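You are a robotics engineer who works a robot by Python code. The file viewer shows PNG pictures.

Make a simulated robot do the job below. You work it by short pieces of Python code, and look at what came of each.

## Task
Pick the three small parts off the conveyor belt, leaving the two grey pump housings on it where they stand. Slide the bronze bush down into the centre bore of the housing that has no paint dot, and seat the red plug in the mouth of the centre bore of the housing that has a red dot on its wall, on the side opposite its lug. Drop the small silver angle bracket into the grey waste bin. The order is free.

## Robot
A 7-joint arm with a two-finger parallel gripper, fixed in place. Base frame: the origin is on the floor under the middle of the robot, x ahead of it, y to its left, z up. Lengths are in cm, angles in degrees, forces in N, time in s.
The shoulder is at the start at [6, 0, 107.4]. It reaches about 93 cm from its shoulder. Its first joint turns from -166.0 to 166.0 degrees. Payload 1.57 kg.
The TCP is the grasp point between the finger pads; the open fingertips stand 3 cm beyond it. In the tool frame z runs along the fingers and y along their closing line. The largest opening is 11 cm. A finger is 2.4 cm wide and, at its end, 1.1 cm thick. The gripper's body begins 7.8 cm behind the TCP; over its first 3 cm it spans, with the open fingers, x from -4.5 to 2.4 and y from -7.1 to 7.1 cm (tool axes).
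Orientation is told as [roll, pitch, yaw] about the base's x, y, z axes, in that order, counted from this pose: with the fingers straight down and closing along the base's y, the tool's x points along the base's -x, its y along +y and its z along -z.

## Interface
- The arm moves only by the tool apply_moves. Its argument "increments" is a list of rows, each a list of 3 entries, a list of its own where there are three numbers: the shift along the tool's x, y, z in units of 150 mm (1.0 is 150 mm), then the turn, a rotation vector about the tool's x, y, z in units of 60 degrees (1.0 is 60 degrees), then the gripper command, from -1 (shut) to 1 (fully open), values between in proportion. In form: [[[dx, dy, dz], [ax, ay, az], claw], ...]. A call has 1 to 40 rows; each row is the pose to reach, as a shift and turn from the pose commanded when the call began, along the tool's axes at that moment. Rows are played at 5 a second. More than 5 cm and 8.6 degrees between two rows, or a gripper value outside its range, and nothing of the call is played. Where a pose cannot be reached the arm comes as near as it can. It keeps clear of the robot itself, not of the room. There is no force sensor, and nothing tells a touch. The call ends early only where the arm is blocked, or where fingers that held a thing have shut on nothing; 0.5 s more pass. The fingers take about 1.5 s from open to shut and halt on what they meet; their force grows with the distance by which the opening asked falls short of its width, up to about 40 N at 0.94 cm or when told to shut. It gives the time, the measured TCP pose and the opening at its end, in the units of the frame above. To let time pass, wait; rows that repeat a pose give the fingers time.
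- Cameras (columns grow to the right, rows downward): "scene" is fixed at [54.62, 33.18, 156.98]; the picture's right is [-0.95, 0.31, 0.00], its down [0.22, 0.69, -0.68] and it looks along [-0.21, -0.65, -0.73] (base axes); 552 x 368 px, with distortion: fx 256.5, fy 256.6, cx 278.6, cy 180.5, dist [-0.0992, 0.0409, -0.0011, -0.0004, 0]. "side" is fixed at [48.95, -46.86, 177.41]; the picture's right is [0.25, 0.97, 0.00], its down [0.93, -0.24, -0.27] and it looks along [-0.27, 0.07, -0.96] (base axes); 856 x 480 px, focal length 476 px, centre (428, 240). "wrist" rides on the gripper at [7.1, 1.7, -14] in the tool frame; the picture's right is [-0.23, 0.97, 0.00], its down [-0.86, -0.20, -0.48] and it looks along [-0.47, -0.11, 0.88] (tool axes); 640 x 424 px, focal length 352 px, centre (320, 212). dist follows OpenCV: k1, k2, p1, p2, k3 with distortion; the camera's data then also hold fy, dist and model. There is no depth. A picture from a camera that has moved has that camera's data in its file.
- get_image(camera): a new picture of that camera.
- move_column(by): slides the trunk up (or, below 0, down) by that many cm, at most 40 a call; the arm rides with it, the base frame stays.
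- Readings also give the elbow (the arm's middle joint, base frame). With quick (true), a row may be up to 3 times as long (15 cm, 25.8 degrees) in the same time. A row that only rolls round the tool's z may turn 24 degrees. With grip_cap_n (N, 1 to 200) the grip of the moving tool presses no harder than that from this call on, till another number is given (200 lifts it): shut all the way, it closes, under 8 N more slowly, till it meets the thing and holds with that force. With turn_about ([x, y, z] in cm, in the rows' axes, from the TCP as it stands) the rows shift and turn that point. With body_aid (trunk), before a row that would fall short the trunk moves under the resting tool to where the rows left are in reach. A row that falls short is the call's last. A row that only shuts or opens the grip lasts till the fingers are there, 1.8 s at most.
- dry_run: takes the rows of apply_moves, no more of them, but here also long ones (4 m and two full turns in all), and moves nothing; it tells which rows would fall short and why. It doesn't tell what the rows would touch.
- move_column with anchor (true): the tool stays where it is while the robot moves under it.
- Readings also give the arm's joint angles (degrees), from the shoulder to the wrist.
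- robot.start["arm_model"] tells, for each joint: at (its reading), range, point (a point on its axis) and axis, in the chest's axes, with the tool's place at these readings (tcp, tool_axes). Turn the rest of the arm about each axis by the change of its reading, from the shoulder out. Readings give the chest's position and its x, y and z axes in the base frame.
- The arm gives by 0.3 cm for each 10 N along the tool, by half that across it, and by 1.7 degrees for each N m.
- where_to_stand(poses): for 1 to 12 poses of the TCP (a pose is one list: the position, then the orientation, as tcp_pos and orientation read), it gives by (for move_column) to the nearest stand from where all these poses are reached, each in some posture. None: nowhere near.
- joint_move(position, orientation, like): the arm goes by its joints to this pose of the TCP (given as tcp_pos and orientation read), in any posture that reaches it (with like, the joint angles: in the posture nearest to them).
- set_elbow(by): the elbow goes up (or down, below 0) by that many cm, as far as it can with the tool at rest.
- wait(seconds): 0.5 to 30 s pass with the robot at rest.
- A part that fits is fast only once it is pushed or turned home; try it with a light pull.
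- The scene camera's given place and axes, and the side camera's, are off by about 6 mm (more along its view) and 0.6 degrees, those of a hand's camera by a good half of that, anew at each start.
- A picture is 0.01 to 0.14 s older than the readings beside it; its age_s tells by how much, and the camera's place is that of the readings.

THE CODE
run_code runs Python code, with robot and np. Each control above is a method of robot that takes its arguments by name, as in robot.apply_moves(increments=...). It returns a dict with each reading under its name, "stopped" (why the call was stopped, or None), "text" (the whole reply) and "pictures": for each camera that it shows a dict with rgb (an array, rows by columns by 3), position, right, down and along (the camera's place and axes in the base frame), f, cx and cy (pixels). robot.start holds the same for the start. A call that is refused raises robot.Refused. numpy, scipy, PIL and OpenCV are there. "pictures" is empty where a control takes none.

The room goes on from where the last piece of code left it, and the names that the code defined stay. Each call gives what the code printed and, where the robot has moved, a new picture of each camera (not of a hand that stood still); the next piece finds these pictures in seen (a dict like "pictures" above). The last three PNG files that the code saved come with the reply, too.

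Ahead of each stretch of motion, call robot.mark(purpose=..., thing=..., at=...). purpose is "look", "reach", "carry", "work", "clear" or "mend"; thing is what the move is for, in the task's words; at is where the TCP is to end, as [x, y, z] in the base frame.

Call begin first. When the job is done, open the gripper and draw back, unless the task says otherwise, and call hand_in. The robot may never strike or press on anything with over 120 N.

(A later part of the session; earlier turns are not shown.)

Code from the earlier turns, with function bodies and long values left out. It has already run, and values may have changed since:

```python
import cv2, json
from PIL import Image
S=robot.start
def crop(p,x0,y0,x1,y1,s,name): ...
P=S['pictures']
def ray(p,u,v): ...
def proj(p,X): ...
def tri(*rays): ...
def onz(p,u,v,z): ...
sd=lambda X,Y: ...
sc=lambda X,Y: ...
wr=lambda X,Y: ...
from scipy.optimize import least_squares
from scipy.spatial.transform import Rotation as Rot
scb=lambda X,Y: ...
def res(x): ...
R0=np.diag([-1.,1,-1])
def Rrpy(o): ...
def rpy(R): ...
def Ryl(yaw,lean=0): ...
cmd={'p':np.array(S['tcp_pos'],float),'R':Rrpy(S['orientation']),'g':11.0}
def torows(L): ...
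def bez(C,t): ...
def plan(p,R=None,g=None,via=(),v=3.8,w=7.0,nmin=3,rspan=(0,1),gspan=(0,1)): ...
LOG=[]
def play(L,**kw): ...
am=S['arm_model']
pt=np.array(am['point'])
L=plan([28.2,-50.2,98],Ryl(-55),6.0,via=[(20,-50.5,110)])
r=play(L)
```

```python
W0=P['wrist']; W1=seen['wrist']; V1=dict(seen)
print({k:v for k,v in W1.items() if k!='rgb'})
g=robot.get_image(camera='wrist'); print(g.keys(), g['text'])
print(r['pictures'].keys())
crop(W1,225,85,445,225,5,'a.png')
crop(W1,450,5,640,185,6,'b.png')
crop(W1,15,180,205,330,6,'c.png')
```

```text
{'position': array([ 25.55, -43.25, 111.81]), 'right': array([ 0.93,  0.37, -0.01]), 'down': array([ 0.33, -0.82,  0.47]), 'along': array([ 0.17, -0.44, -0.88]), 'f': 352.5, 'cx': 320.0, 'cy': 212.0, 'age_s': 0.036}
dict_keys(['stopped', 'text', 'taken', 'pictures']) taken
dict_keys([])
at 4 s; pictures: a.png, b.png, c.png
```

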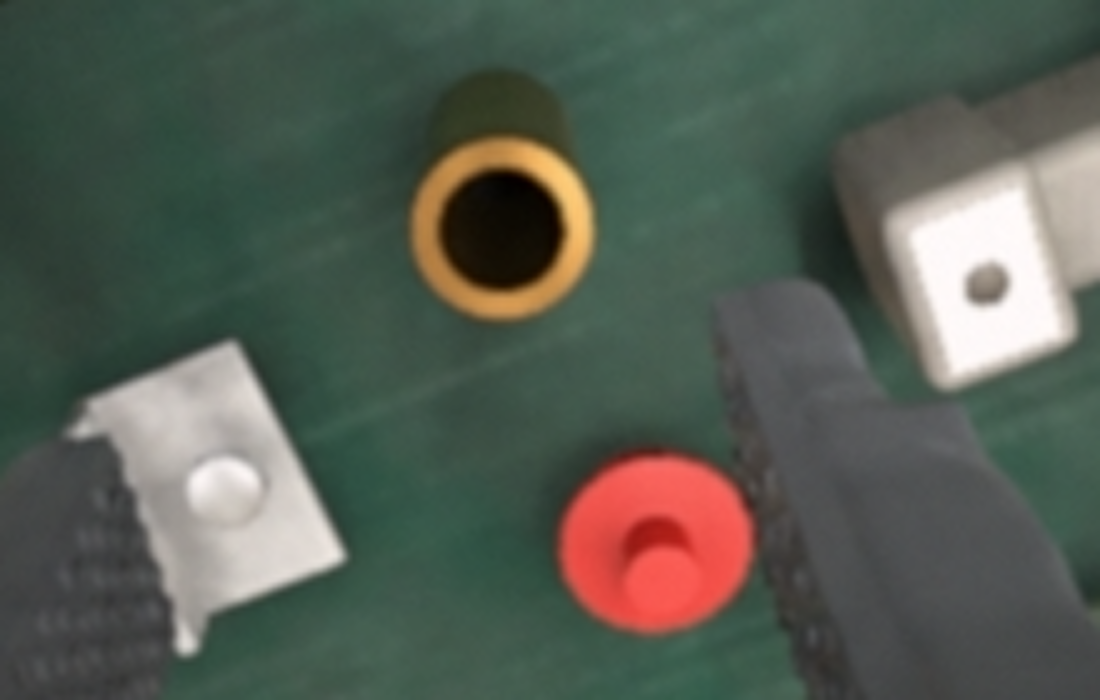

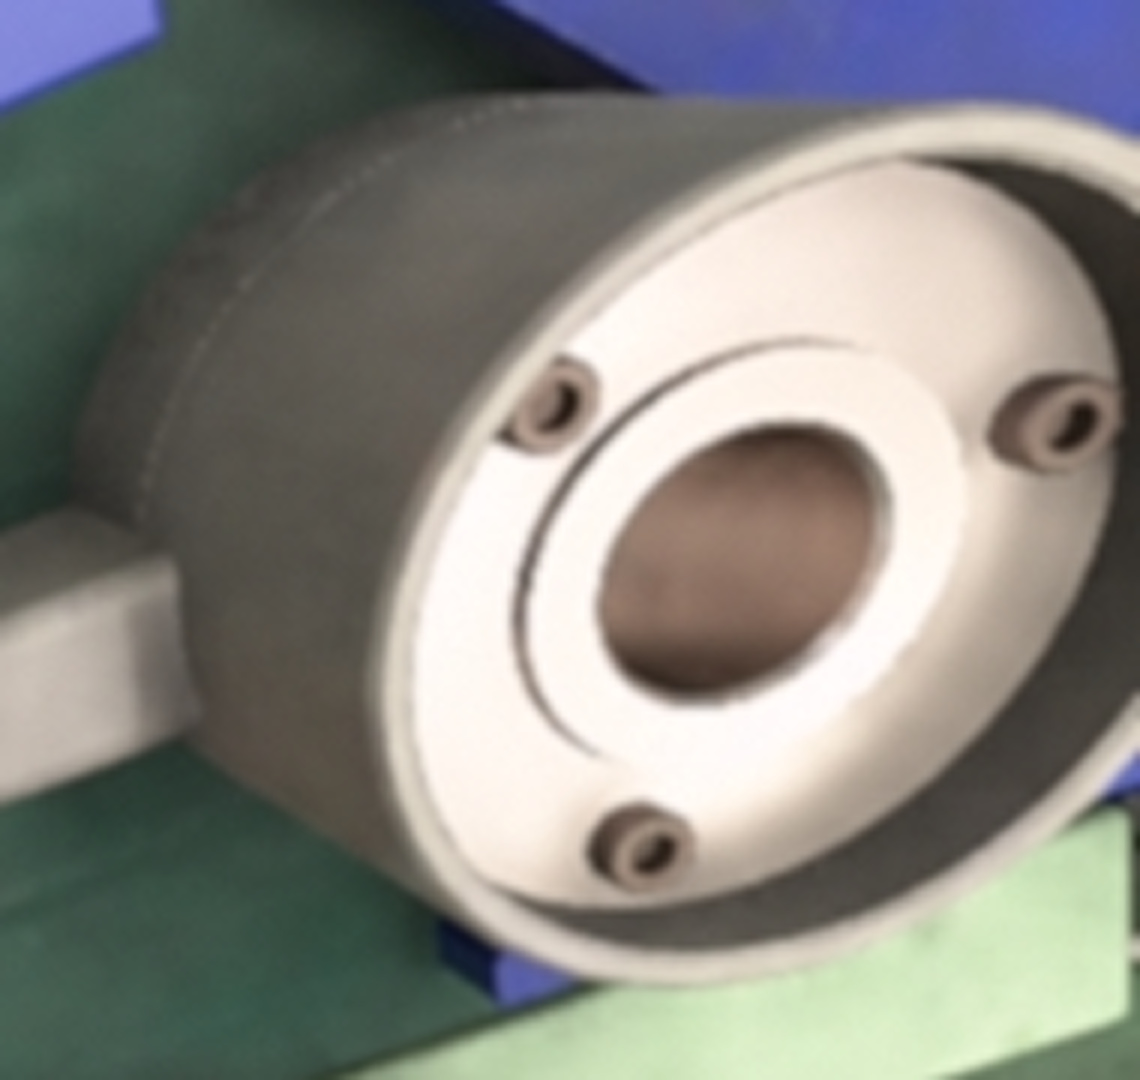

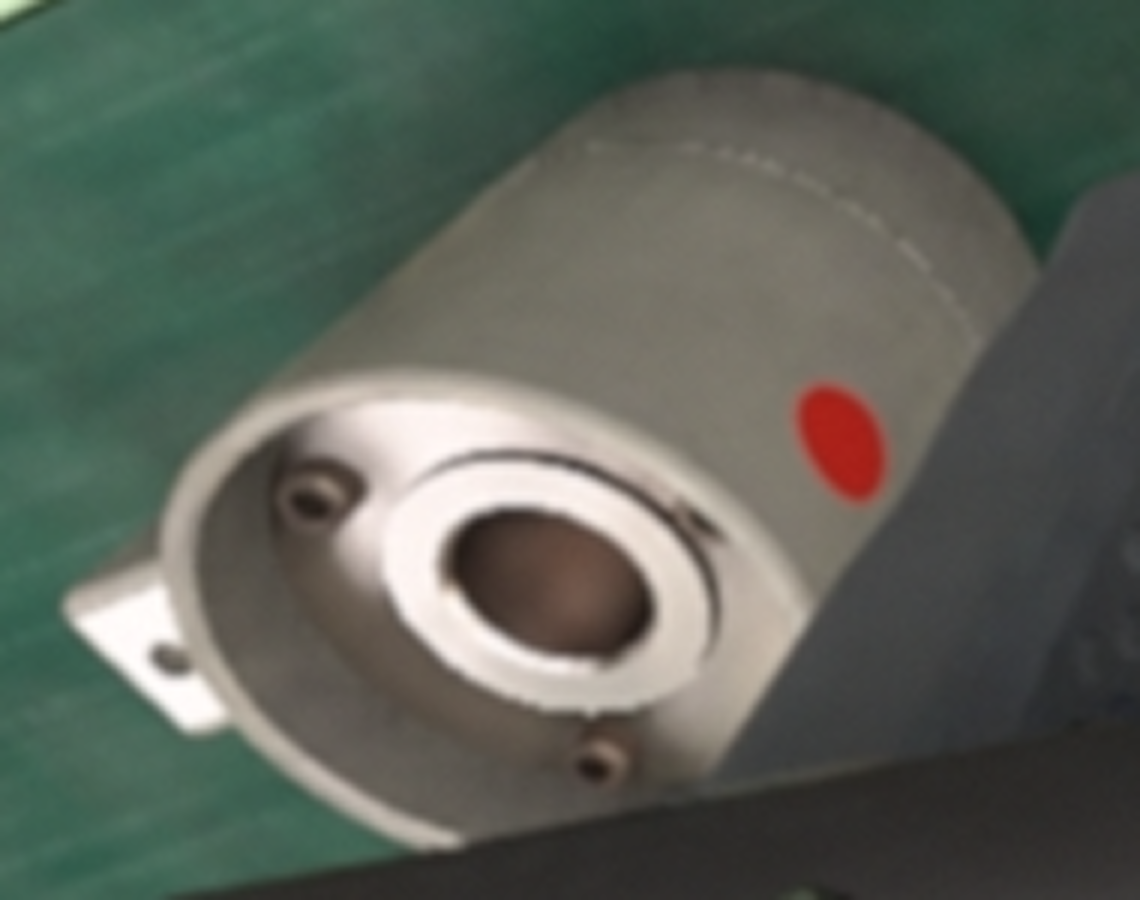

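```python
from scipy.ndimage import map_coordinates, gaussian_filter
def uc(x0,y0,s): return lambda X,Y:(x0+(X+.5)/s-.5,y0+(Y+.5)/s-.5)
A1=uc(225,85,5);B1=uc(450,5,6);C1=uc(15,180,6)
VIEW={'side':P['side'],'scene':P['scene'],'w0':W0,'w1':W1}
def mosaic(items,name,h=10,s=12,cols=5):
    T=[]
    for lab,p,(u,v) in items:
        gx,gy=np.meshgrid(np.arange(2*h*s),np.arange(2*h*s))
        a=cv2.remap(p['rgb'],(u+(gx-h*s)/s).astype('f4'),(v+(gy-h*s)/s).astype('f4'),cv2.INTER_CUBIC)
        cv2.drawMarker(a,(h*s,h*s),(0,255,255),cv2.MARKER_CROSS,14,1);cv2.putText(a,lab,(3,14),0,.45,(255,0,255),1);T.append(a)
    while len(T)%cols:T.append(T[0]*0)
    Image.fromarray(np.vstack([np.hstack(T[i:i+cols]) for i in range(0,len(T),cols)])).save(name)
def blob(p,uv,fn,rad):
    u,v=uv; I=fn(p['rgb'].astype(float))
    gy,gx=np.mgrid[:I.shape[0],:I.shape[1]]
    for _ in range(5):
        d=np.hypot(gx-u,gy-v); bg=np.median(I[(d>rad)&(d<rad+1.5)]); w=np.clip(I-bg,0,None)*(d<=rad); w=np.clip(w-.2*w.max(),0,None)
        u,v=(w*gx).sum()/w.sum(),(w*gy).sum()/w.sum()
    return (u,v)
ng=lambda I:-(I[...,1]-.5*(I[...,0]+I[...,2]))
dk=lambda I:-I.mean(2)
OBS=[]
def ob(n,v,uv,s): OBS.append((n,v,tuple(uv),s))
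for n,a in (('sA',(551,153)),('sB',(588,176)),('sC',(295,535)),('sD',(335,559))): ob(n,'side',blob(P['side'],sd(*a),ng,3.2),.25)
for n,a in (('sE',(210,139)),('sF',(219,144)),('sG',(141,225)),('sH',(151,231))): ob(n,'side',blob(P['side'],a,ng,3.2),.25)
for n,a in (('sA',wr(797,112)),('sB',wr(866,150)),('sE',(63,72)),('sF',(84,83)),('sG',(26,215)),('sH',(43,223))): ob(n,'w0',blob(W0,a,ng,5.5),.3)
for n,a in (('sA',(138,98)),('sB',(161,87))): ob(n,'w1',blob(W1,a,ng,7),.3)
for n,a in (('sA',(741,380)),('sB',(730,396)),('sC',(440,287)),('sD',(424,301)),('lug2',(430,460))): ob(n,'scene',sc(*a),.5)
ob('lug2','side',blob(P['side'],sd(773,538),dk,3),.25); ob('lug2','w1',blob(W1,A1(986,284),dk,6.5),.3)
ob('lug1','side',blob(P['side'],sd(115,146),dk,3),.25); ob('lug1','w1',C1(172,658),.5)
ob('brk3','side',uc(320,250,11)(421,279),.5);ob('brk3','w1',A1(235,338),.6)
ob('brk4','side',uc(320,250,11)(268,512),.5);ob('brk4','w1',A1(347,560),.6)
ob('brkd','side',uc(320,250,11)(281,349),.6);ob('brkd','w1',A1(225,490),1.)
ob('brk2','side',uc(320,250,11)(104,404),.7);ob('brk2','w1',A1(186,657),1.)
for n,a,b in (('b21',(947,566),(558,403)),('b22',(1018,669),(1074,423)),('b23',(895,679),(655,852))):
    ob(n,'side',blob(P['side'],sd(*a),dk,3.2),.4); ob(n,'w1',B1(*b),.5)
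ob('b11','side',sd(256,153),.6);ob('b11','w1',C1(311,502),.5)
ob('b12','side',sd(313,248),.6);ob('b12','w0',wr(440,487),.6)
ob('b13','side',sd(197,260),.6);ob('b13','w0',wr(234,493),.6);ob('b13','w1',C1(597,769),.5)
for n,a,b in (('Vs1',(1177,624),(367,748)),('Vs2',(1045,871),(161,665))): ob(n,'side',sd(*a),.4);ob(n,'scene',sc(*b),.5)
rd=lambda I:I[...,0]-I[...,1]
ob('dot','side',blob(P['side'],sd(340,273),rd,5.5),.4);ob('dot','scene',blob(P['scene'],sc(607,224),rd,3),.4);ob('dot','w1',blob(W1,C1(842,443),rd,13),.5)
mosaic([(n+' '+v,VIEW[v],uv) for n,v,uv,s in OBS],'a.png',h=8,s=9,cols=9)
```

```text
at 4 s; pictures: a.png
```

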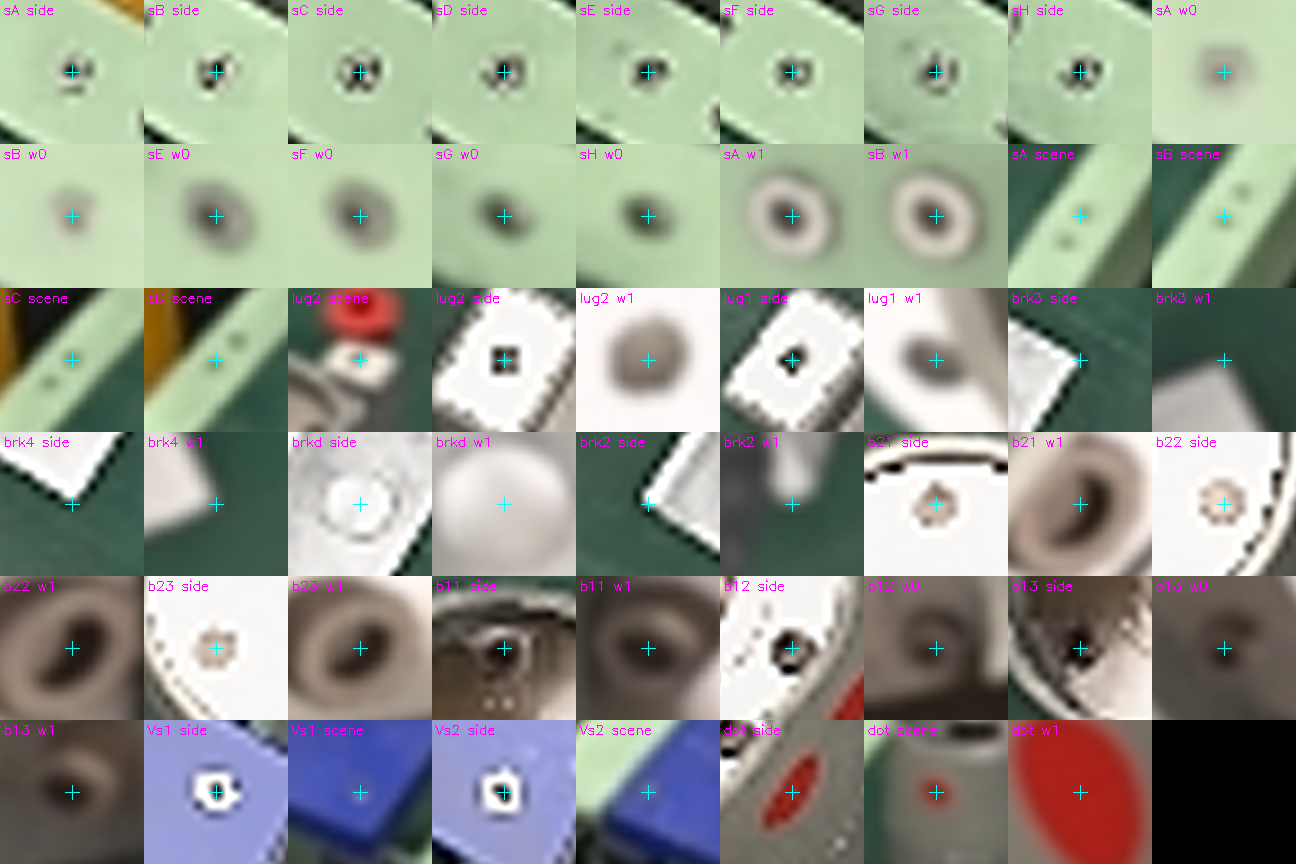

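```python
PAR={}
for c in ('he','side','scene'):
    for i in range(6): PAR[f'{c}{i}']=0.
CIRC={'bushO':('bx','by','bz','bR'),'bushI':('bx','by','bz','br'),'bushB':('bx','by','belt','bR'),
'flange':('px','py','fz','fR'),'knob':('px','py','kz','kR'),
'H2rim':('h2x','h2y','rimz','rimR'),'H1rim':('h1x','h1y','rimz','rimR'),
'H2rimI':('h2x','h2y','rimIz','rimIR'),'H1rimI':('h1x','h1y','rimIz','rimIR'),
'H2bore':('h2x','h2y','boz','boR'),'H1bore':('h1x','h1y','boz','boR'),
'H2boss':('h2x','h2y','bsz','bsR'),'H1boss':('h1x','h1y','bsz','bsR'),
'H2base':('h2x','h2y','belt','baseR'),'H1base':('h1x','h1y','belt','baseR')}
PAR.update(bx=28.6,by=-50.6,bz=84.2,bR=1.45,br=1.0,belt=78.,px=34.2,py=-56.2,fz=80.2,fR=1.95,kz=81.8,kR=.75,h2x=43.45,h2y=-41.6,h1x=15.25,h1y=-69.78,rimz=87.7,rimR=4.75,rimIz=87.8,rimIR=4.35,boz=86.7,boR=1.55,bsz=86.8,bsR=2.5,baseR=4.75)
EDG=[]
def cam(v,Q=None):
    Q=PAR if Q is None else Q
    p=VIEW[v]; k='side' if v.startswith('side') else 'scene' if v.startswith('scene') else 'he'
    e=np.array([Q[f'{k}{i}'] for i in range(6)])
    if k=='he': e=e+np.array([Q.get(f'n_{v}_{i}',0.) for i in range(6)])
    M=np.stack([p['right'],p['down'],p['along']],1); U,_,Vt=np.linalg.svd(M); M=U@Vt
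    q=dict(p); q['position']=p['position']+M@e[:3]; M=M@Rot.from_rotvec(e[3:],degrees=True).as_matrix()
    q['right'],q['down'],q['along']=M.T; return q
def rays(p,UV):
    UV=np.asarray(UV,float)
    if 'dist' in p:
        K=np.array([[p['f'],0,p['cx']],[0,p['fy'],p['cy']],[0,0,1.]]); xy=cv2.undistortPoints(UV[:,None,:].copy(),K,np.array(p['dist'],float))[:,0]
    else: xy=(UV-[p['cx'],p['cy']])/p['f']
    return p['along']+xy[:,:1]*p['right']+xy[:,1:]*p['down']
def onzs(p,UV,z):
    D=rays(p,UV); return p['position']+D*((z-p['position'][2])/D[:,2:])
def cpts(c,t): return np.stack([c[0]+c[3]*np.cos(t),c[1]+c[3]*np.sin(t),c[2]+0*t],1)
def cres(p,UV,c):
    X=onzs(p,UV,c[2]); t=np.arctan2(X[:,1]-c[1],X[:,0]-c[0])
    a=proj(p,cpts(c,t)); b=proj(p,cpts(c,t+1e-3)); T=b-a; T/=np.linalg.norm(T,axis=1)[:,None]
    d=UV-a; return d[:,0]*T[:,1]-d[:,1]*T[:,0]
gray=lambda I:I.mean(2)
def edges(p,c,fn,pol,w=2.0,n=60,thr=6,mask=None,it=3):
    I=fn(p['rgb'].astype(float)); c=np.array(c,float)
    for k in range(it):
        t=np.linspace(0,2*np.pi,n,endpoint=False); a=proj(p,cpts(c,t)); T=proj(p,cpts(c,t+1e-3))-a; T/=np.linalg.norm(T,axis=1)[:,None]
        N=np.stack([T[:,1],-T[:,0]],1); N*=np.sign(((a-a.mean(0))*N).sum(1))[:,None]
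        s=np.arange(-w,w+.01,.1); out=[]
        for q,nn,tt in zip(a,N,T):
            if not(3<q[0]<I.shape[1]-4 and 3<q[1]<I.shape[0]-4) or (mask and not mask(*q)): continue
            G=0
            for o in (-.7,0,.7):
                f=lambda ss:map_coordinates(I,[q[1]+o*tt[1]+ss*nn[1],q[0]+o*tt[0]+ss*nn[0]],order=1)
                G=G+pol*(f(s+.8)-f(s-.8))/1.6/3
            i=G.argmax()
            if G[i]>thr and 0<i<len(s)-1:
                ww=np.clip(G-.7*G[i],0,None)*(abs(s-s[i])<1.2); out.append(q+nn*(ww@s)/ww.sum())
        out=np.array(out)
        if len(out)<5: return out,c
        c0=c.copy()
        f=least_squares(lambda x:np.r_[cres(p,out,[x[0],x[1],c[2],x[2]]),(x-c0[[0,1,3]])*1.0],c[[0,1,3]],loss='cauchy',f_scale=.3); c[[0,1,3]]=f.x
    rr=cres(p,out,c); return out[abs(rr)<.7],c
def cfrom(p,UV,z):
    X=onzs(p,UV,z)[:,:2]; s=np.linalg.lstsq(np.c_[2*X,np.ones(len(X))],(X**2).sum(1),rcond=None)[0]
    return np.array([s[0],s[1],z,np.sqrt(s[2]+s[0]**2+s[1]**2)])
def adde(name,v,fn,pol,clicks=None,sig=1.0,**kw):
    p=cam(v); c=[PAR[k] for k in CIRC[name]]
    if clicks is not None: c=cfrom(p,clicks,c[2])
    E,c=edges(p,c,fn,pol,**kw)
    EDG[:]=[e for e in EDG if not(e[0]==name and e[1]==v)]
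    if len(E)>=5: EDG.append((name,v,E,sig))
    print(name,v,len(E),np.round(c,3))
EXTRA=[]
def solve(show=True):
    names=sorted({o[0] for o in OBS})
    for n in names:
        if n+'_x' not in PAR:
            X,_=tri(*[ray(cam(v),*uv) for m,v,uv,s in OBS if m==n]); PAR[n+'_x'],PAR[n+'_y'],PAR[n+'_z']=X
    for v in VIEW:
        if v[0]=='w':
            for i in range(6): PAR.setdefault(f'n_{v}_{i}',0.)
    K=list(PAR); x0=np.array([PAR[k] for k in K],float)
    mu=x0.copy(); sg=np.full(len(K),5.)
    for i,k in enumerate(K):
        if k[:-1]=='he': mu[i]=0; sg[i]=.25 if int(k[-1])<3 else .25
        elif k[:-1] in('side','scene'): mu[i]=0; sg[i]=.5 if int(k[-1])<3 else .45
        elif k.startswith('n_'): mu[i]=0; sg[i]=.03 if int(k[-1])<3 else .06
    def F(x):
        Q=dict(zip(K,x)); C={v:cam(v,Q) for v in VIEW}; r=[]
        for n,v,uv,s in OBS: r.append((proj(C[v],[Q[n+'_x'],Q[n+'_y'],Q[n+'_z']])[0]-uv)/s)
        for n,v,E,s in EDG: r.append(cres(C[v],E,[Q[k] for k in CIRC[n]])/s)
        for f in EXTRA: r.append(np.atleast_1d(f(Q,C)))
        r.append((x-mu)/sg); return np.concatenate(r)
    s=least_squares(F,x0,loss='soft_l1',f_scale=1.5,max_nfev=25)
    PAR.update(zip(K,s.x)); global SD,COV,KEYS; COV=np.linalg.inv(s.jac.T@s.jac); KEYS=K; SD=dict(zip(K,np.sqrt(np.diag(COV))))
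    if show:
        print('cost',s.cost)
        print(' '.join(f'{k}={PAR[k]:.3f}({SD[k]:.2f})' for k in K if '_' not in k))
        for n in names: print(n,np.array([PAR[n+'_'+a] for a in 'xyz']),[(v,round(float(np.linalg.norm(proj(cam(v),[PAR[n+'_'+a] for a in 'xyz'])[0]-uv)),1)) for m,v,uv,_ in OBS if m==n])
        print([(n,v,round(float(np.sqrt((cres(cam(v),E,[PAR[k] for k in CIRC[n]])**2).mean())),2)) for n,v,E,_ in EDG])
        for v in VIEW:
            if v[0]=='w': print(v,np.array([PAR[f'n_{v}_{i}'] for i in range(6)]))
def level(Q,C):
    z=np.array([Q[f's{a}_z'] for a in 'ABCDEFGH']); z2=np.array([Q[f'b{a}_z'] for a in (11,12,13,21,22,23)])
    return np.r_[(z-z.mean())/.02,(z2-z2.mean())/.03,(Q['lug1_z']-Q['lug2_z'])/.03,(Q['brk3_z']-Q['brk4_z'])/.03]
EXTRA.append(level)
red=lambda I:I[...,0]
adde('bushO','w1',red,-1,[A1(411,230),A1(596,230),A1(503,137),A1(503,321)])
adde('bushI','w1',red,1,[A1(439,230),A1(565,230),A1(503,168),A1(503,291)])
S1=uc(320,250,11)
adde('bushO','side',red,-1,[S1(624,320),S1(794,320),S1(709,236),S1(709,402)],n=24,w=1.2)
adde('bushI','side',red,1,[S1(652,320),S1(765,320),S1(709,264),S1(709,374)],n=24,w=1.2)
adde('flange','w1',red,-1,[A1(558,545),A1(754,540),A1(657,452),A1(655,634)])
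adde('flange','side',red,-1,[S1(391,730),S1(604,730),S1(497,624),S1(497,838)],n=30)
adde('knob','w1',gray,-1,[A1(624,582),A1(701,582),A1(662,546),A1(662,617)],thr=1.5,n=30,w=1.5)
adde('H2bore','w1',gray,1,[B1(598,605),B1(795,421),B1(882,520),B1(700,698),B1(660,478),B1(825,640)])
adde('H1bore','w1',gray,1,[C1(450,565),C1(530,506),C1(654,605),C1(580,659),C1(490,628)])
adde('H2rim','w1',gray,-1,[B1(368,690),B1(980,102),B1(680,984),B1(560,320),B1(1000,860)],thr=4)
adde('H1rim','w1',gray,-1,[C1(160,560),C1(410,366),C1(700,490),C1(300,790),C1(790,590)],thr=4,mask=lambda u,v:u<148 and v<318 and u+v*.65<330)
adde('H2rim','side',gray,-1,[sd(853,637),sd(1054,637),sd(953,535),sd(953,741)],n=40,w=1.5)
adde('H1rim','w0',gray,-1,[wr(143,440),wr(290,332),wr(492,480),wr(430,390),wr(190,545)],thr=4,mask=lambda u,v:v<298-(u-200)*.19-3)
solve()
def overlay(v,box,s,name,circles=None,pts=()):
    p=cam(v); x0,y0,x1,y1=box; a=crop(p,x0,y0,x1,y1,s,name).copy()
    to=lambda UV:((np.array(UV)-[x0,y0]+.5)*s-.5)
    for c in (CIRC if circles is None else circles):
        c=[PAR[k] for k in CIRC[c]] if isinstance(c,str) else c
        for q in to(proj(p,cpts(c,np.linspace(0,2*np.pi,72)))):
            if abs(q).max()<5000: cv2.circle(a,(int(round(q[0])),int(round(q[1]))),1,(0,255,255),-1)
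    for X in pts:
        q=to(proj(p,X))[0]; cv2.drawMarker(a,(int(round(q[0])),int(round(q[1]))),(255,0,255),cv2.MARKER_CROSS,12,1)
    Image.fromarray(a).save(name)
overlay('w1',(0,0,640,340),2,'a.png')
overlay('w1',(225,85,445,225),5,'b.png')
```

```text
bushO w1 60 [ 28.59 -50.2   84.2    1.44]
bushI w1 60 [ 28.58 -50.21  84.2    0.99]
bushO side 24 [ 28.77 -50.66  84.2    1.41]
bushI side 24 [ 28.77 -50.66  84.2    1.  ]
flange w1 60 [ 34.25 -55.91  80.2    1.91]
flange side 30 [ 34.42 -56.36  80.2    1.88]
knob w1 28 [ 34.23 -55.88  81.8    0.7 ]
H2bore w1 57 [ 43.32 -41.15  86.7    1.58]
H1bore w1 47 [ 15.11 -69.31  86.7    1.46]
H2rim w1 30 [ 43.58 -41.12  87.7    4.67]
H1rim w1 28 [ 15.02 -69.73  87.7    4.81]
H2rim side 40 [ 43.51 -41.61  87.7    4.65]
H1rim w0 27 [ 15.72 -70.02  87.7    4.76]
cost 45.68555922636197
he0=0.373(0.16) he1=0.202(0.21) he2=0.083(0.21) he3=-0.097(0.14) he4=0.175(0.12) he5=-0.105(0.17) side0=0.073(0.29) side1=-0.008(0.29) side2=0.077(0.33) side3=-0.068(0.16) side4=0.204(0.16) side5=-0.284(0.19) scene0=-0.039(0.43) scene1=0.015(0.44) scene2=0.109(0.45) scene3=-0.127(0.22) scene4=-0.187(0.21) scene5=0.055(0.33) bx=29.078(0.14) by=-50.231(0.15) bz=84.451(0.31) bR=1.423(0.01) br=0.981(0.01) belt=78.000(5.00) px=34.729(0.14) py=-55.888(0.15) fz=80.483(0.33) fR=1.892(0.02) kz=81.999(0.32) kR=0.701(0.02) h2x=43.732(0.18) h2y=-41.193(0.19) h1x=15.702(0.10) h1y=-69.260(0.10) rimz=88.202(0.28) rimR=4.605(0.02) rimIz=87.800(5.00) rimIR=4.350(5.00) boz=86.872(0.29) boR=1.549(0.01) bsz=86.800(5.00) bsR=2.500(5.00) baseR=4.750(5.00)
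Vs1 [ 45.48 -29.77  80.66] [('side', 0.0), ('scene', 0.1)]
Vs2 [ 55.14 -39.35  80.69] [('side', 0.1), ('scene', 0.4)]
b11 [ 12.42 -68.74  87.13] [('side', 1.0), ('w1', 0.2)]
b12 [ 17.84 -66.72  87.13] [('side', 0.3), ('w0', 0.2)]
b13 [ 16.87 -72.47  87.12] [('side', 0.8), ('w0', 0.6), ('w1', 0.3)]
b21 [ 40.47 -40.6   87.13] [('side', 0.2), ('w1', 0.1)]
b22 [ 45.86 -38.64  87.12] [('side', 0.4), ('w1', 0.2)]
b23 [ 44.86 -44.27  87.13] [('side', 0.0), ('w1', 0.0)]
brk2 [ 26.95 -61.7   80.56] [('side', 0.4), ('w1', 0.4)]
brk3 [ 25.71 -55.62  78.69] [('side', 0.1), ('w1', 0.1)]
brk4 [ 29.4  -59.34  78.69] [('side', 0.0), ('w1', 0.0)]
brkd [ 26.54 -58.4   79.47] [('side', 0.2), ('w1', 0.2)]
dot [ 19.   -65.99  85.71] [('side', 0.0), ('scene', 0.1), ('w1', 0.1)]
lug1 [  8.69 -76.43  83.96] [('side', 0.1), ('w1', 0.3)]
lug2 [ 36.76 -48.23  83.96] [('scene', 0.3), ('side', 0.2), ('w1', 0.1)]
sA [ 12.87 -55.21  78.86] [('side', 0.1), ('w0', 0.0), ('w1', 0.0), ('scene', 0.3)]
sB [ 14.63 -53.45  78.86] [('side', 0.1), ('w0', 0.1), ('w1', 0.1), ('scene', 0.6)]
sC [ 29.85 -72.11  78.86] [('side', 0.0), ('scene', 0.3)]
sD [ 31.61 -70.37  78.86] [('side', 0.0), ('scene', 0.4)]
sE [-13.54 -81.73  78.86] [('side', 0.0), ('w0', 0.0)]
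sF [-11.77 -79.95  78.86] [('side', 0.0), ('w0', 0.0)]
sG [  3.42 -98.63  78.86] [('side', 0.0), ('w0', 0.0)]
sH [  5.18 -96.84  78.86] [('side', 0.1), ('w0', 0.1)]
[('bushO', 'w1', 0.07), ('bushI', 'w1', 0.08), ('bushO', 'side', 0.1), ('bushI', 'side', 0.1), ('flange', 'w1', 0.11), ('flange', 'side', 0.15), ('knob', 'w1', 0.15), ('H2bore', 'w1', 0.48), ('H1bore', 'w1', 0.97), ('H2rim', 'w1', 0.27), ('H1rim', 'w1', 0.69), ('H2rim', 'side', 0.14), ('H1rim', 'w0', 0.29)]
w0 [ 0. -0. -0. -0.  0. -0.]
w1 [-0.    0.    0.   -0.    0.01 -0.  ]
at 4 s; pictures: a.png, b.png
```

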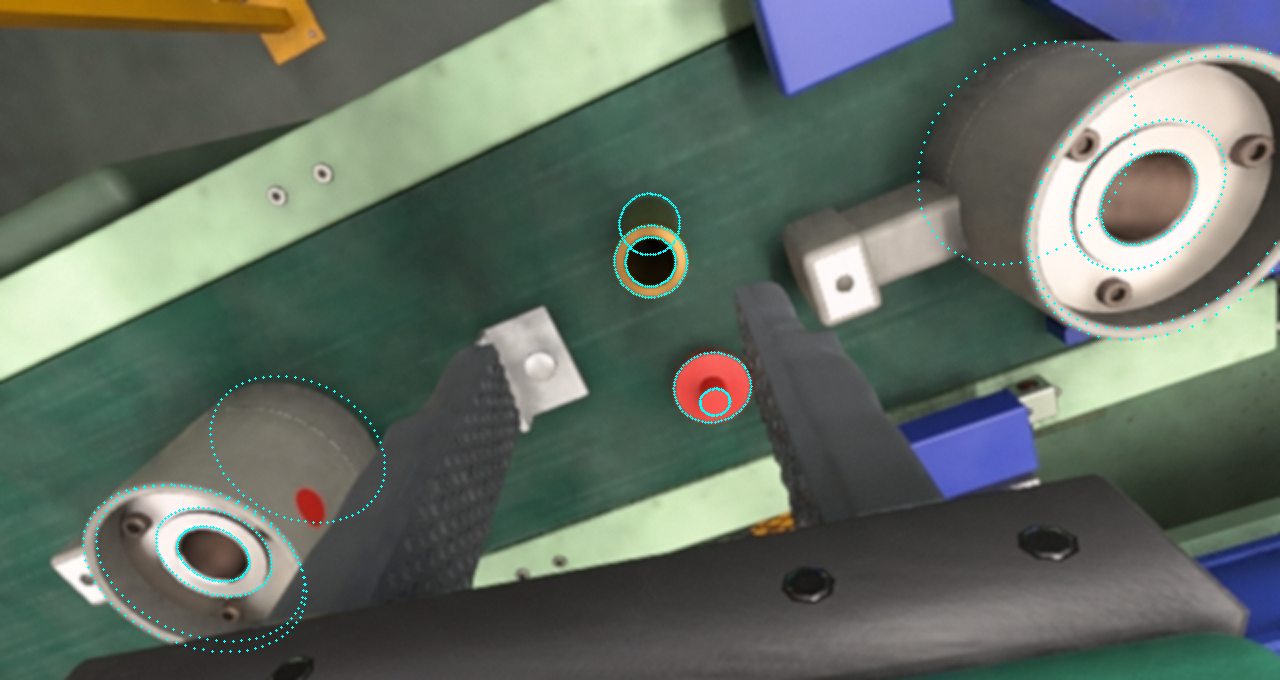

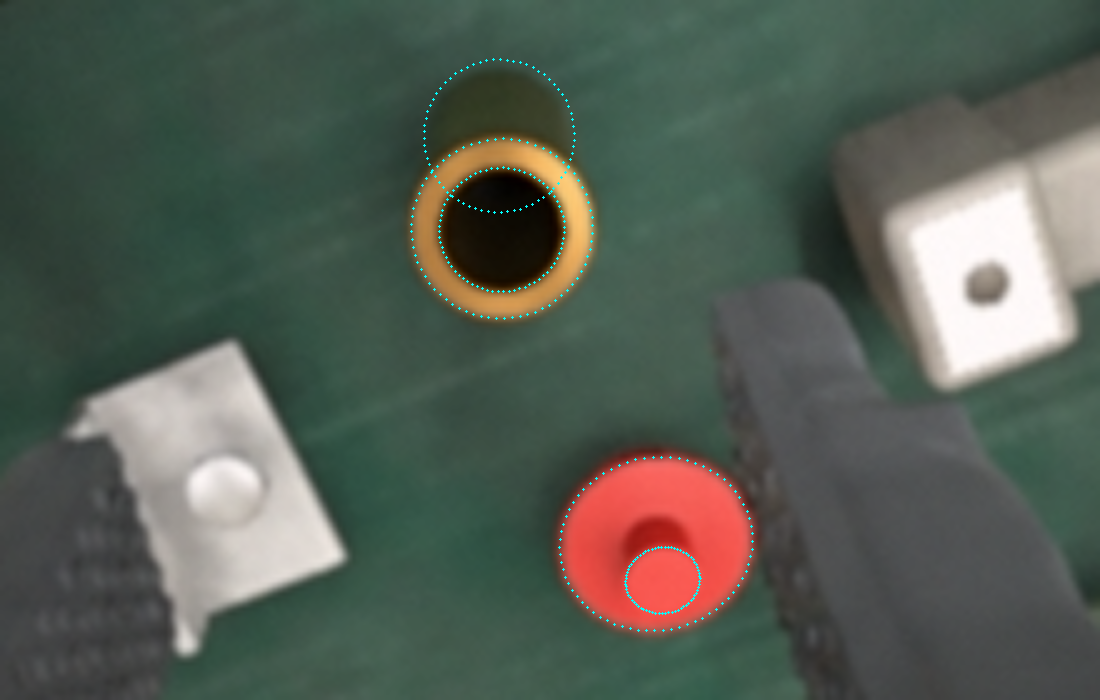

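```python
POSE={'w0':(np.array(S['tcp_pos']),Rrpy(S['orientation']),S['opening']),'w1':(np.array(r['tcp_pos']),Rrpy(r['orientation']),r['opening'])}
for v in POSE:
    p,R,o=POSE[v]; W=VIEW[v]; print(np.round(R.T@(W['position']-p),3).tolist(),np.round(R.T@np.stack([W['right'],W['down'],W['along']],1),4).tolist())
    print('cal',R.T@(cam(v)['position']-p))
def tp(v,q): return POSE[v][0]+POSE[v][1]@np.array(q,float)
def fing(v): 
    o=POSE[v][2]/2
    return [tp(v,[x,s*o,z]) for s in(-1,1) for x in(-1.2,0,1.2) for z in (3,2,1,0)]
overlay('w1',(180,120,460,300),4,'a.png',[],fing('w1'))
overlay('w0',(120,110,520,300),3,'b.png',[],fing('w0'))
crop(P['side'],245,0,365,80,10,'c.png')
```

```text
[7.086, 1.74, -13.872] [[-0.2269, -0.8566, -0.4633], [0.974, -0.1995, -0.1081], [0.0002, -0.4758, 0.8796]]
cal [  6.79   2.06 -13.9 ]
[7.229, 1.849, -13.969] [[-0.227, -0.8552, -0.4659], [0.974, -0.1988, -0.1097], [0.0013, -0.4786, 0.8781]]
cal [  6.93   2.16 -13.99]
at 4 s; pictures: a.png, b.png, c.png
```

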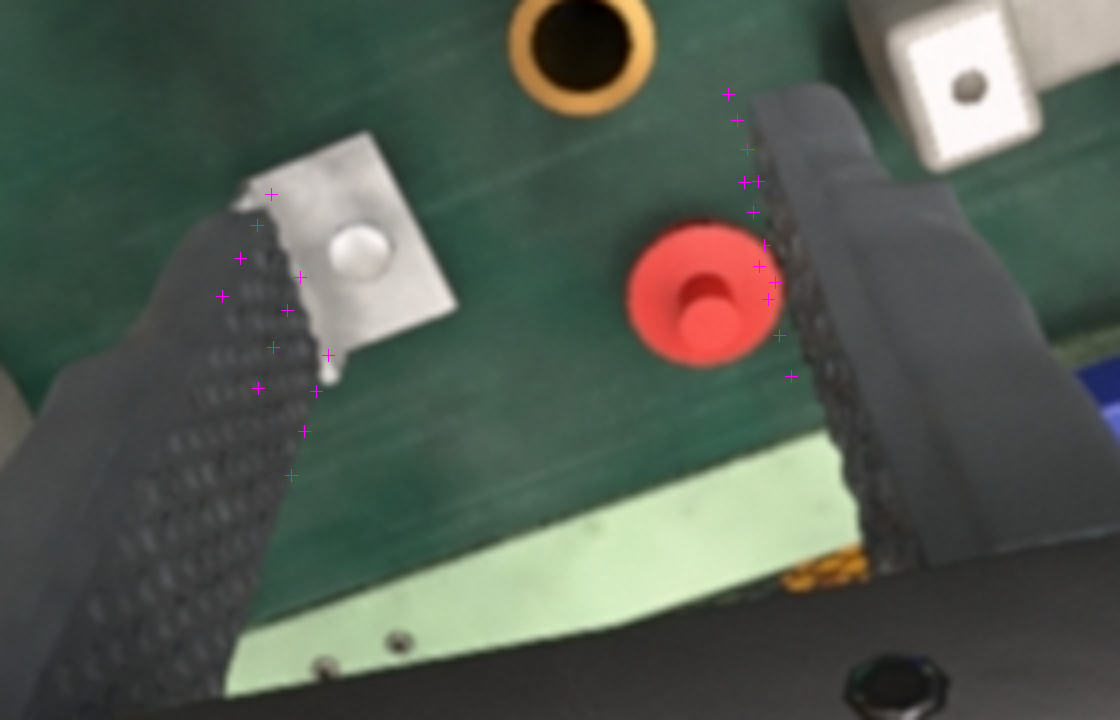

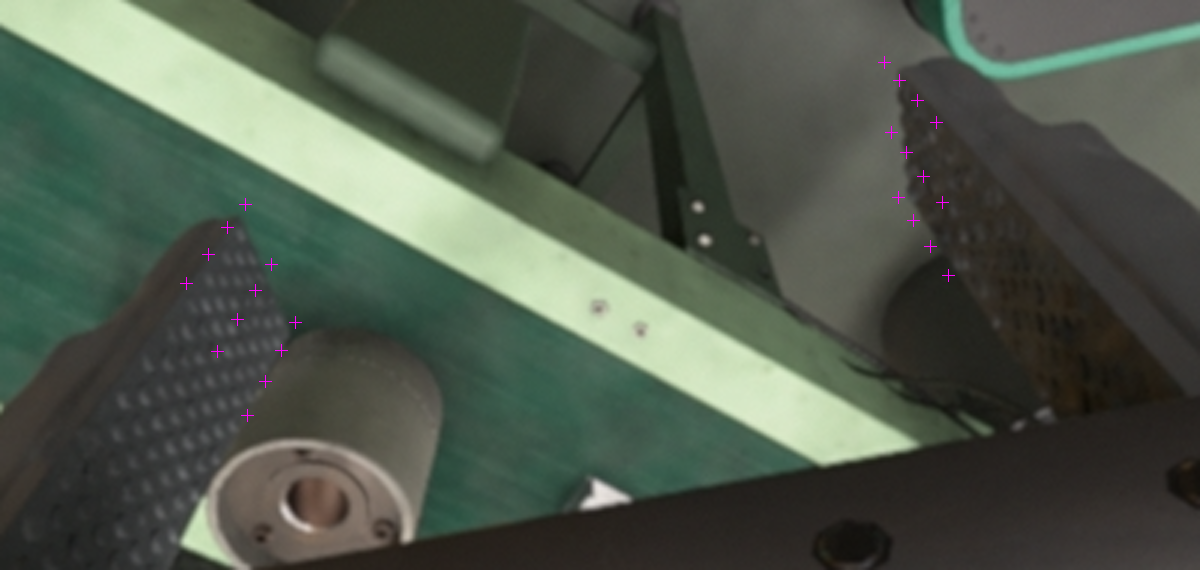

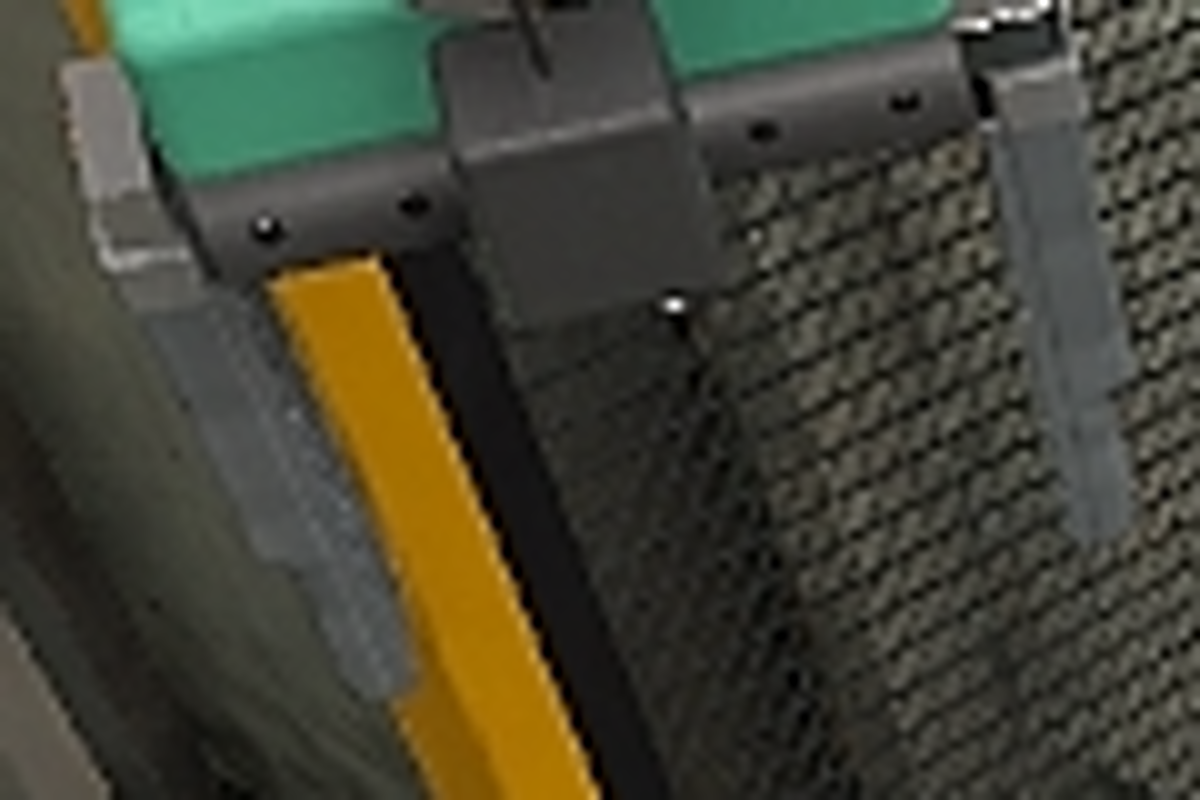

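```python
def Mof(W):
    M=np.stack([W['right'],W['down'],W['along']],1); U,_,Vt=np.linalg.svd(M); return U@Vt
p0,Rr,_=POSE['w0']; HEt=Rr.T@(W0['position']-p0); HER=Rr.T@Mof(W0)
def toolof(W):
    R=Mof(W)@HER.T; return W['position']-R@HEt,R
for W in (W1,g['pictures']['wrist']):
    p,R=toolof(W); print(np.round(p,3).tolist(),rpy(R))
POSE['w1']=(*toolof(W1),5.95)
# rail screws in tool frame
cw=cam('w0')
scr=[blob(W0,a,dk,rr) for a,rr in (((50,353),14),((145,337),14),((403,292),15),((523,271),17))]
print(scr)
for uv in scr:
    o,d=ray(cw,*uv); o=Rr.T@(o-p0); d=Rr.T@d
    print([o+d*(x-o[0])/d[0] for x in (2.4,2.0,1.6)])
def enh(p,box,s,name,gam=.6):
    x0,y0,x1,y1=box; a=crop(p,x0,y0,x1,y1,s,name).astype(float); a=np.clip((a-20)/110,0,1)**1*255; Image.fromarray(a.astype('u1')).save(name)
enh(W0,(140,165,240,265),9,'a.png');enh(W0,(395,115,495,215),9,'b.png');enh(W1,(200,125,430,255),5,'c.png')
```

```text
[28.11, -50.069, 97.931] [ -0.3    0.13 -55.01]
[28.11, -50.069, 97.931] [ -0.3    0.13 -55.01]
[(np.float64(50.89906573239906), np.float64(352.47747747747746)), (np.float64(146.9122146512183), np.float64(334.8074343134396)), (np.float64(403.68971317608936), np.float64(290.7272266267579)), (np.float64(521.9167796569851), np.float64(269.88395299602746))]
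[array([ 2.4 , -4.35, -9.13]), array([ 2.  , -4.94, -8.7 ]), array([ 1.6 , -5.52, -8.27])]
[array([ 2.4 , -2.33, -9.11]), array([ 2.  , -2.72, -8.67]), array([ 1.6 , -3.12, -8.24])]
[array([ 2.4 ,  2.57, -9.12]), array([ 2.  ,  2.61, -8.69]), array([ 1.6 ,  2.66, -8.25])]
[array([ 2.4 ,  4.57, -9.12]), array([ 2.  ,  4.8 , -8.68]), array([ 1.6 ,  5.03, -8.25])]
at 4 s; pictures: a.png, b.png, c.png
```

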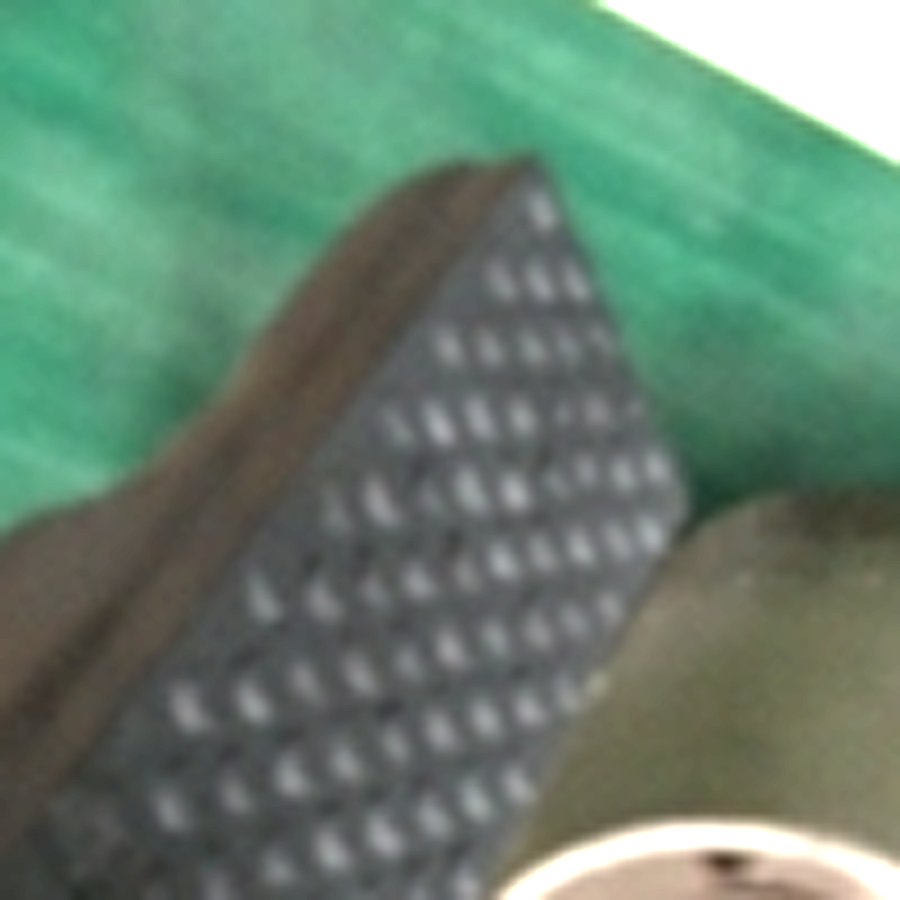

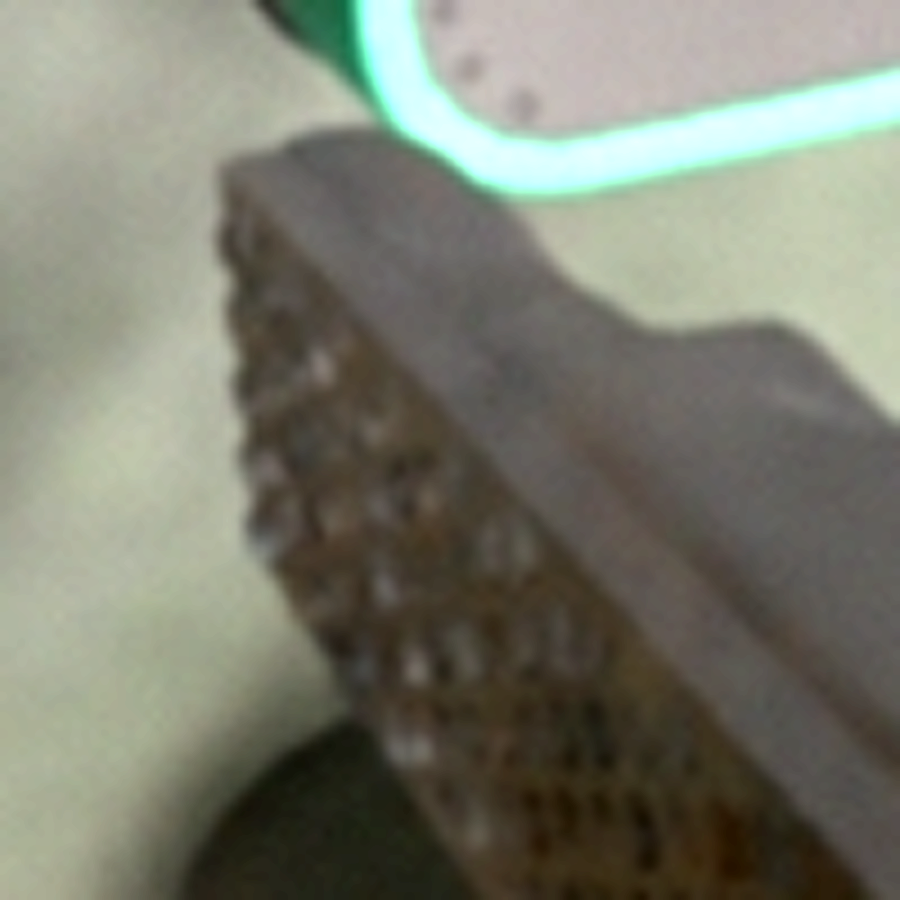

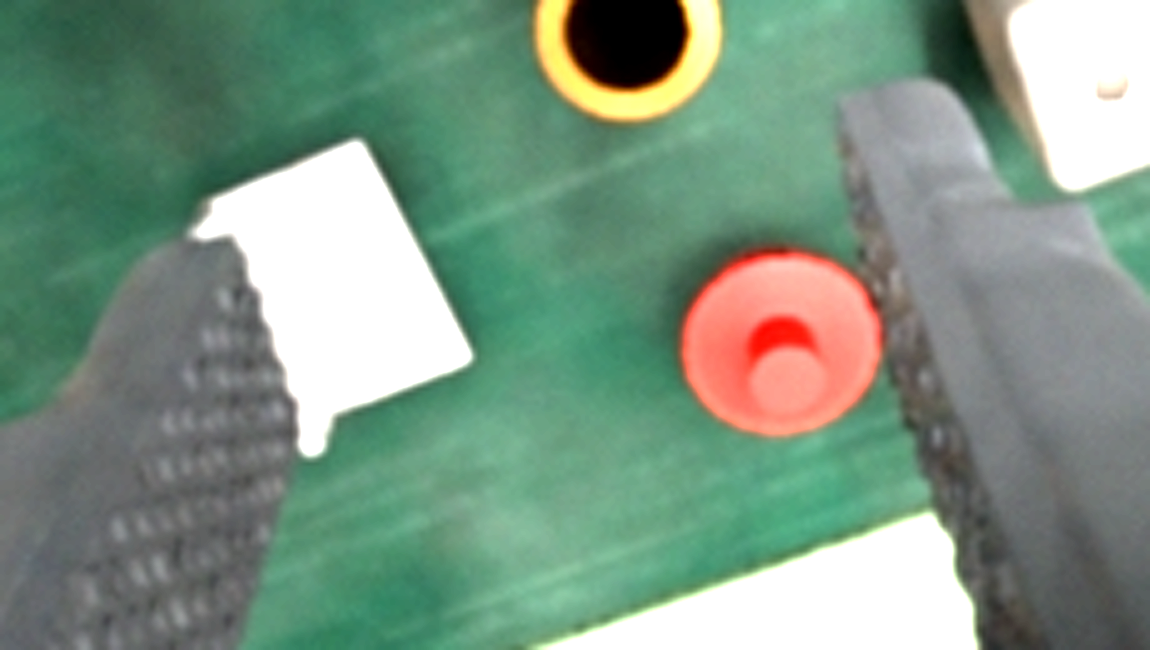

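```python
PAR.update(ga=1.05,gd=0.05,gz=2.9,sx=2.3,sy1=2.5,sy2=4.55,sz=-9.)
Ea=uc(140,165,9);Eb=uc(395,115,9);Ec=uc(200,125,5);Es=uc(245,0,10)
GOB=[('w0',1,-1,Ea(537,150)),('w0',-1,-1,Ea(692,505)),('w0',1,1,Eb(217,163)),('w0',-1,1,Eb(248,545)),('w1',1,-1,Ec(237,233)),('w1',-1,-1,Ec(303,440)),('w1',1,1,Ec(834,97))]
SCR=[(50,353),(145.5,337),(403.5,292),(523.5,271)]
SCS=[Es(266,228),Es(414,205),Es(762,131),Es(905,102)]
def grip(Q,C):
    r=[]
    for v,sx,sy,uv in GOB: r+=list((proj(C[v],tp(v,[sx*Q['ga'],sy*(POSE[v][2]/2+Q['gd']),Q['gz']]))[0]-uv)/.8)
    Y=[-Q['sy2'],-Q['sy1'],Q['sy1'],Q['sy2']]
    for y,uv in zip(Y,SCR): r+=list((proj(C['w0'],tp('w0',[Q['sx'],y,Q['sz']]))[0]-uv)/1.5)
    for y,uv in zip(Y,SCS): r+=list((proj(C['side'],tp('w0',[-Q['sx'],y,Q['sz']]))[0]-uv)/np.array([.7,1.5]))
    r+=[(Q['ga']-1.1)/.15,Q['gd']/.15,(Q['gz']-2.9)/.15,(Q['sx']-2.3)/.15]
    return np.array(r)
EXTRA.append(grip); solve(); print(grip(PAR,{v:cam(v) for v in VIEW}))
```

```text
cost 52.15845119823941
he0=0.307(0.04) he1=0.120(0.08) he2=0.223(0.16) he3=-0.072(0.13) he4=0.231(0.09) he5=-0.113(0.10) side0=-0.004(0.17) side1=0.072(0.23) side2=0.288(0.21) side3=-0.018(0.14) side4=0.244(0.11) side5=-0.319(0.09) scene0=-0.002(0.41) scene1=0.032(0.44) scene2=0.171(0.45) scene3=-0.173(0.21) scene4=-0.175(0.21) scene5=0.018(0.31) bx=29.027(0.04) by=-50.225(0.06) bz=84.280(0.21) bR=1.423(0.01) br=0.981(0.01) belt=78.000(5.00) px=34.678(0.05) py=-55.870(0.08) fz=80.326(0.22) fR=1.890(0.01) kz=81.842(0.22) kR=0.700(0.02) h2x=43.674(0.06) h2y=-41.180(0.08) h1x=15.673(0.05) h1y=-69.243(0.06) rimz=88.037(0.17) rimR=4.603(0.02) rimIz=87.800(5.00) rimIR=4.350(5.00) boz=86.709(0.17) boR=1.549(0.01) bsz=86.800(5.00) bsR=2.500(5.00) baseR=4.750(5.00) ga=1.176(0.03) gd=0.065(0.04) gz=2.809(0.14) sx=2.284(0.07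) sy1=2.514(0.03) sy2=4.599(0.05) sz=-8.853(0.16)
Vs1 [ 45.41 -29.76  80.5 ] [('side', 0.0), ('scene', 0.1)]
Vs2 [ 55.08 -39.34  80.52] [('side', 0.1), ('scene', 0.4)]
b11 [ 12.39 -68.72  86.96] [('side', 0.9), ('w1', 0.2)]
b12 [ 17.81 -66.71  86.96] [('side', 0.2), ('w0', 0.2)]
b13 [ 16.84 -72.45  86.96] [('side', 0.8), ('w0', 0.6), ('w1', 0.3)]
b21 [ 40.42 -40.58  86.96] [('side', 0.2), ('w1', 0.1)]
b22 [ 45.8  -38.63  86.95] [('side', 0.4), ('w1', 0.2)]
b23 [ 44.81 -44.26  86.96] [('side', 0.1), ('w1', 0.0)]
brk2 [ 26.91 -61.68  80.41] [('side', 0.4), ('w1', 0.4)]
brk3 [ 25.66 -55.6   78.54] [('side', 0.1), ('w1', 0.1)]
brk4 [ 29.35 -59.32  78.54] [('side', 0.0), ('w1', 0.0)]
brkd [ 26.5  -58.38  79.33] [('side', 0.2), ('w1', 0.2)]
dot [ 18.96 -65.98  85.55] [('side', 0.1), ('scene', 0.1), ('w1', 0.1)]
lug1 [  8.67 -76.41  83.79] [('side', 0.1), ('w1', 0.3)]
lug2 [ 36.71 -48.22  83.79] [('scene', 0.3), ('side', 0.2), ('w1', 0.1)]
sA [ 12.84 -55.21  78.71] [('side', 0.1), ('w0', 0.0), ('w1', 0.0), ('scene', 0.2)]
sB [ 14.59 -53.45  78.71] [('side', 0.1), ('w0', 0.1), ('w1', 0.0), ('scene', 0.6)]
sC [ 29.81 -72.08  78.71] [('side', 0.0), ('scene', 0.3)]
sD [ 31.57 -70.33  78.71] [('side', 0.0), ('scene', 0.4)]
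sE [-13.54 -81.71  78.71] [('side', 0.0), ('w0', 0.0)]
sF [-11.78 -79.94  78.71] [('side', 0.1), ('w0', 0.1)]
sG [  3.41 -98.57  78.71] [('side', 0.0), ('w0', 0.0)]
sH [  5.17 -96.79  78.7 ] [('side', 0.1), ('w0', 0.2)]
[('bushO', 'w1', 0.07), ('bushI', 'w1', 0.08), ('bushO', 'side', 0.1), ('bushI', 'side', 0.09), ('flange', 'w1', 0.11), ('flange', 'side', 0.16), ('knob', 'w1', 0.15), ('H2bore', 'w1', 0.49), ('H1bore', 'w1', 0.98), ('H2rim', 'w1', 0.25), ('H1rim', 'w1', 0.66), ('H2rim', 'side', 0.14), ('H1rim', 'w0', 0.3)]
w0 [ 0.    0.01 -0.    0.    0.02  0.  ]
w1 [-0.   -0.01  0.01 -0.01 -0.   -0.01]
[ 0.02 -0.27 -0.69 -0.75 -0.34  0.15  0.76  2.77 -0.56 -0.49  0.61 -1.96
 -0.03  0.58 -0.08  0.28  0.06 -0.15  0.01 -0.06 -0.11  0.04  0.03  0.46
 -0.25 -0.   -0.04  0.14  0.07  0.11  0.51  0.43 -0.6  -0.1 ]
at 4 s; pictures: none, as the robot has not moved
```

```python
def snap(v,o=None):
    W=robot.get_image(camera='wrist')['pictures']['wrist']; VIEW[v]=W; p,R=toolof(W); POSE[v]=(p,R,LOG[-1]['opening']); print(v,'tool',np.round(p,3).tolist(),rpy(R)); return W
r=play(plan([29.06,-50.27,85.2],via=[(29.06,-50.27,92)],v=3.0))
W2=snap('w2')
```

```text
stopped None
time_s: 5.5
tcp_pos: [28.95, -50.21, 85.06]
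orientation: [-0.1, 0.3, -55.0]
opening: 5.95
joint angles: [65.3, 30.6, 22.9, 71.0, 0.3, 55.8, -10.6]
elbow: [15.35, -20.61, 127.05]
joints allow a turn about the tool's z of: [180.0, -160.0]
trunk travel left (down, up): [-48.1, 10.9]
chest position: [-0.05, -0.05, 107.3]
chest axes: [[1.0, 0.0, 0.0], [0.0, 1.0, 0.0], [0.0, 0.0, 1.0]]
cmd [ 29.06 -50.27  85.2 ] [  0.   0. -55.]
w2 tool [28.874, -50.206, 85.13] [ -0.28   0.13 -55.01]
at 6 s; pictures: scene, wrist, side
```

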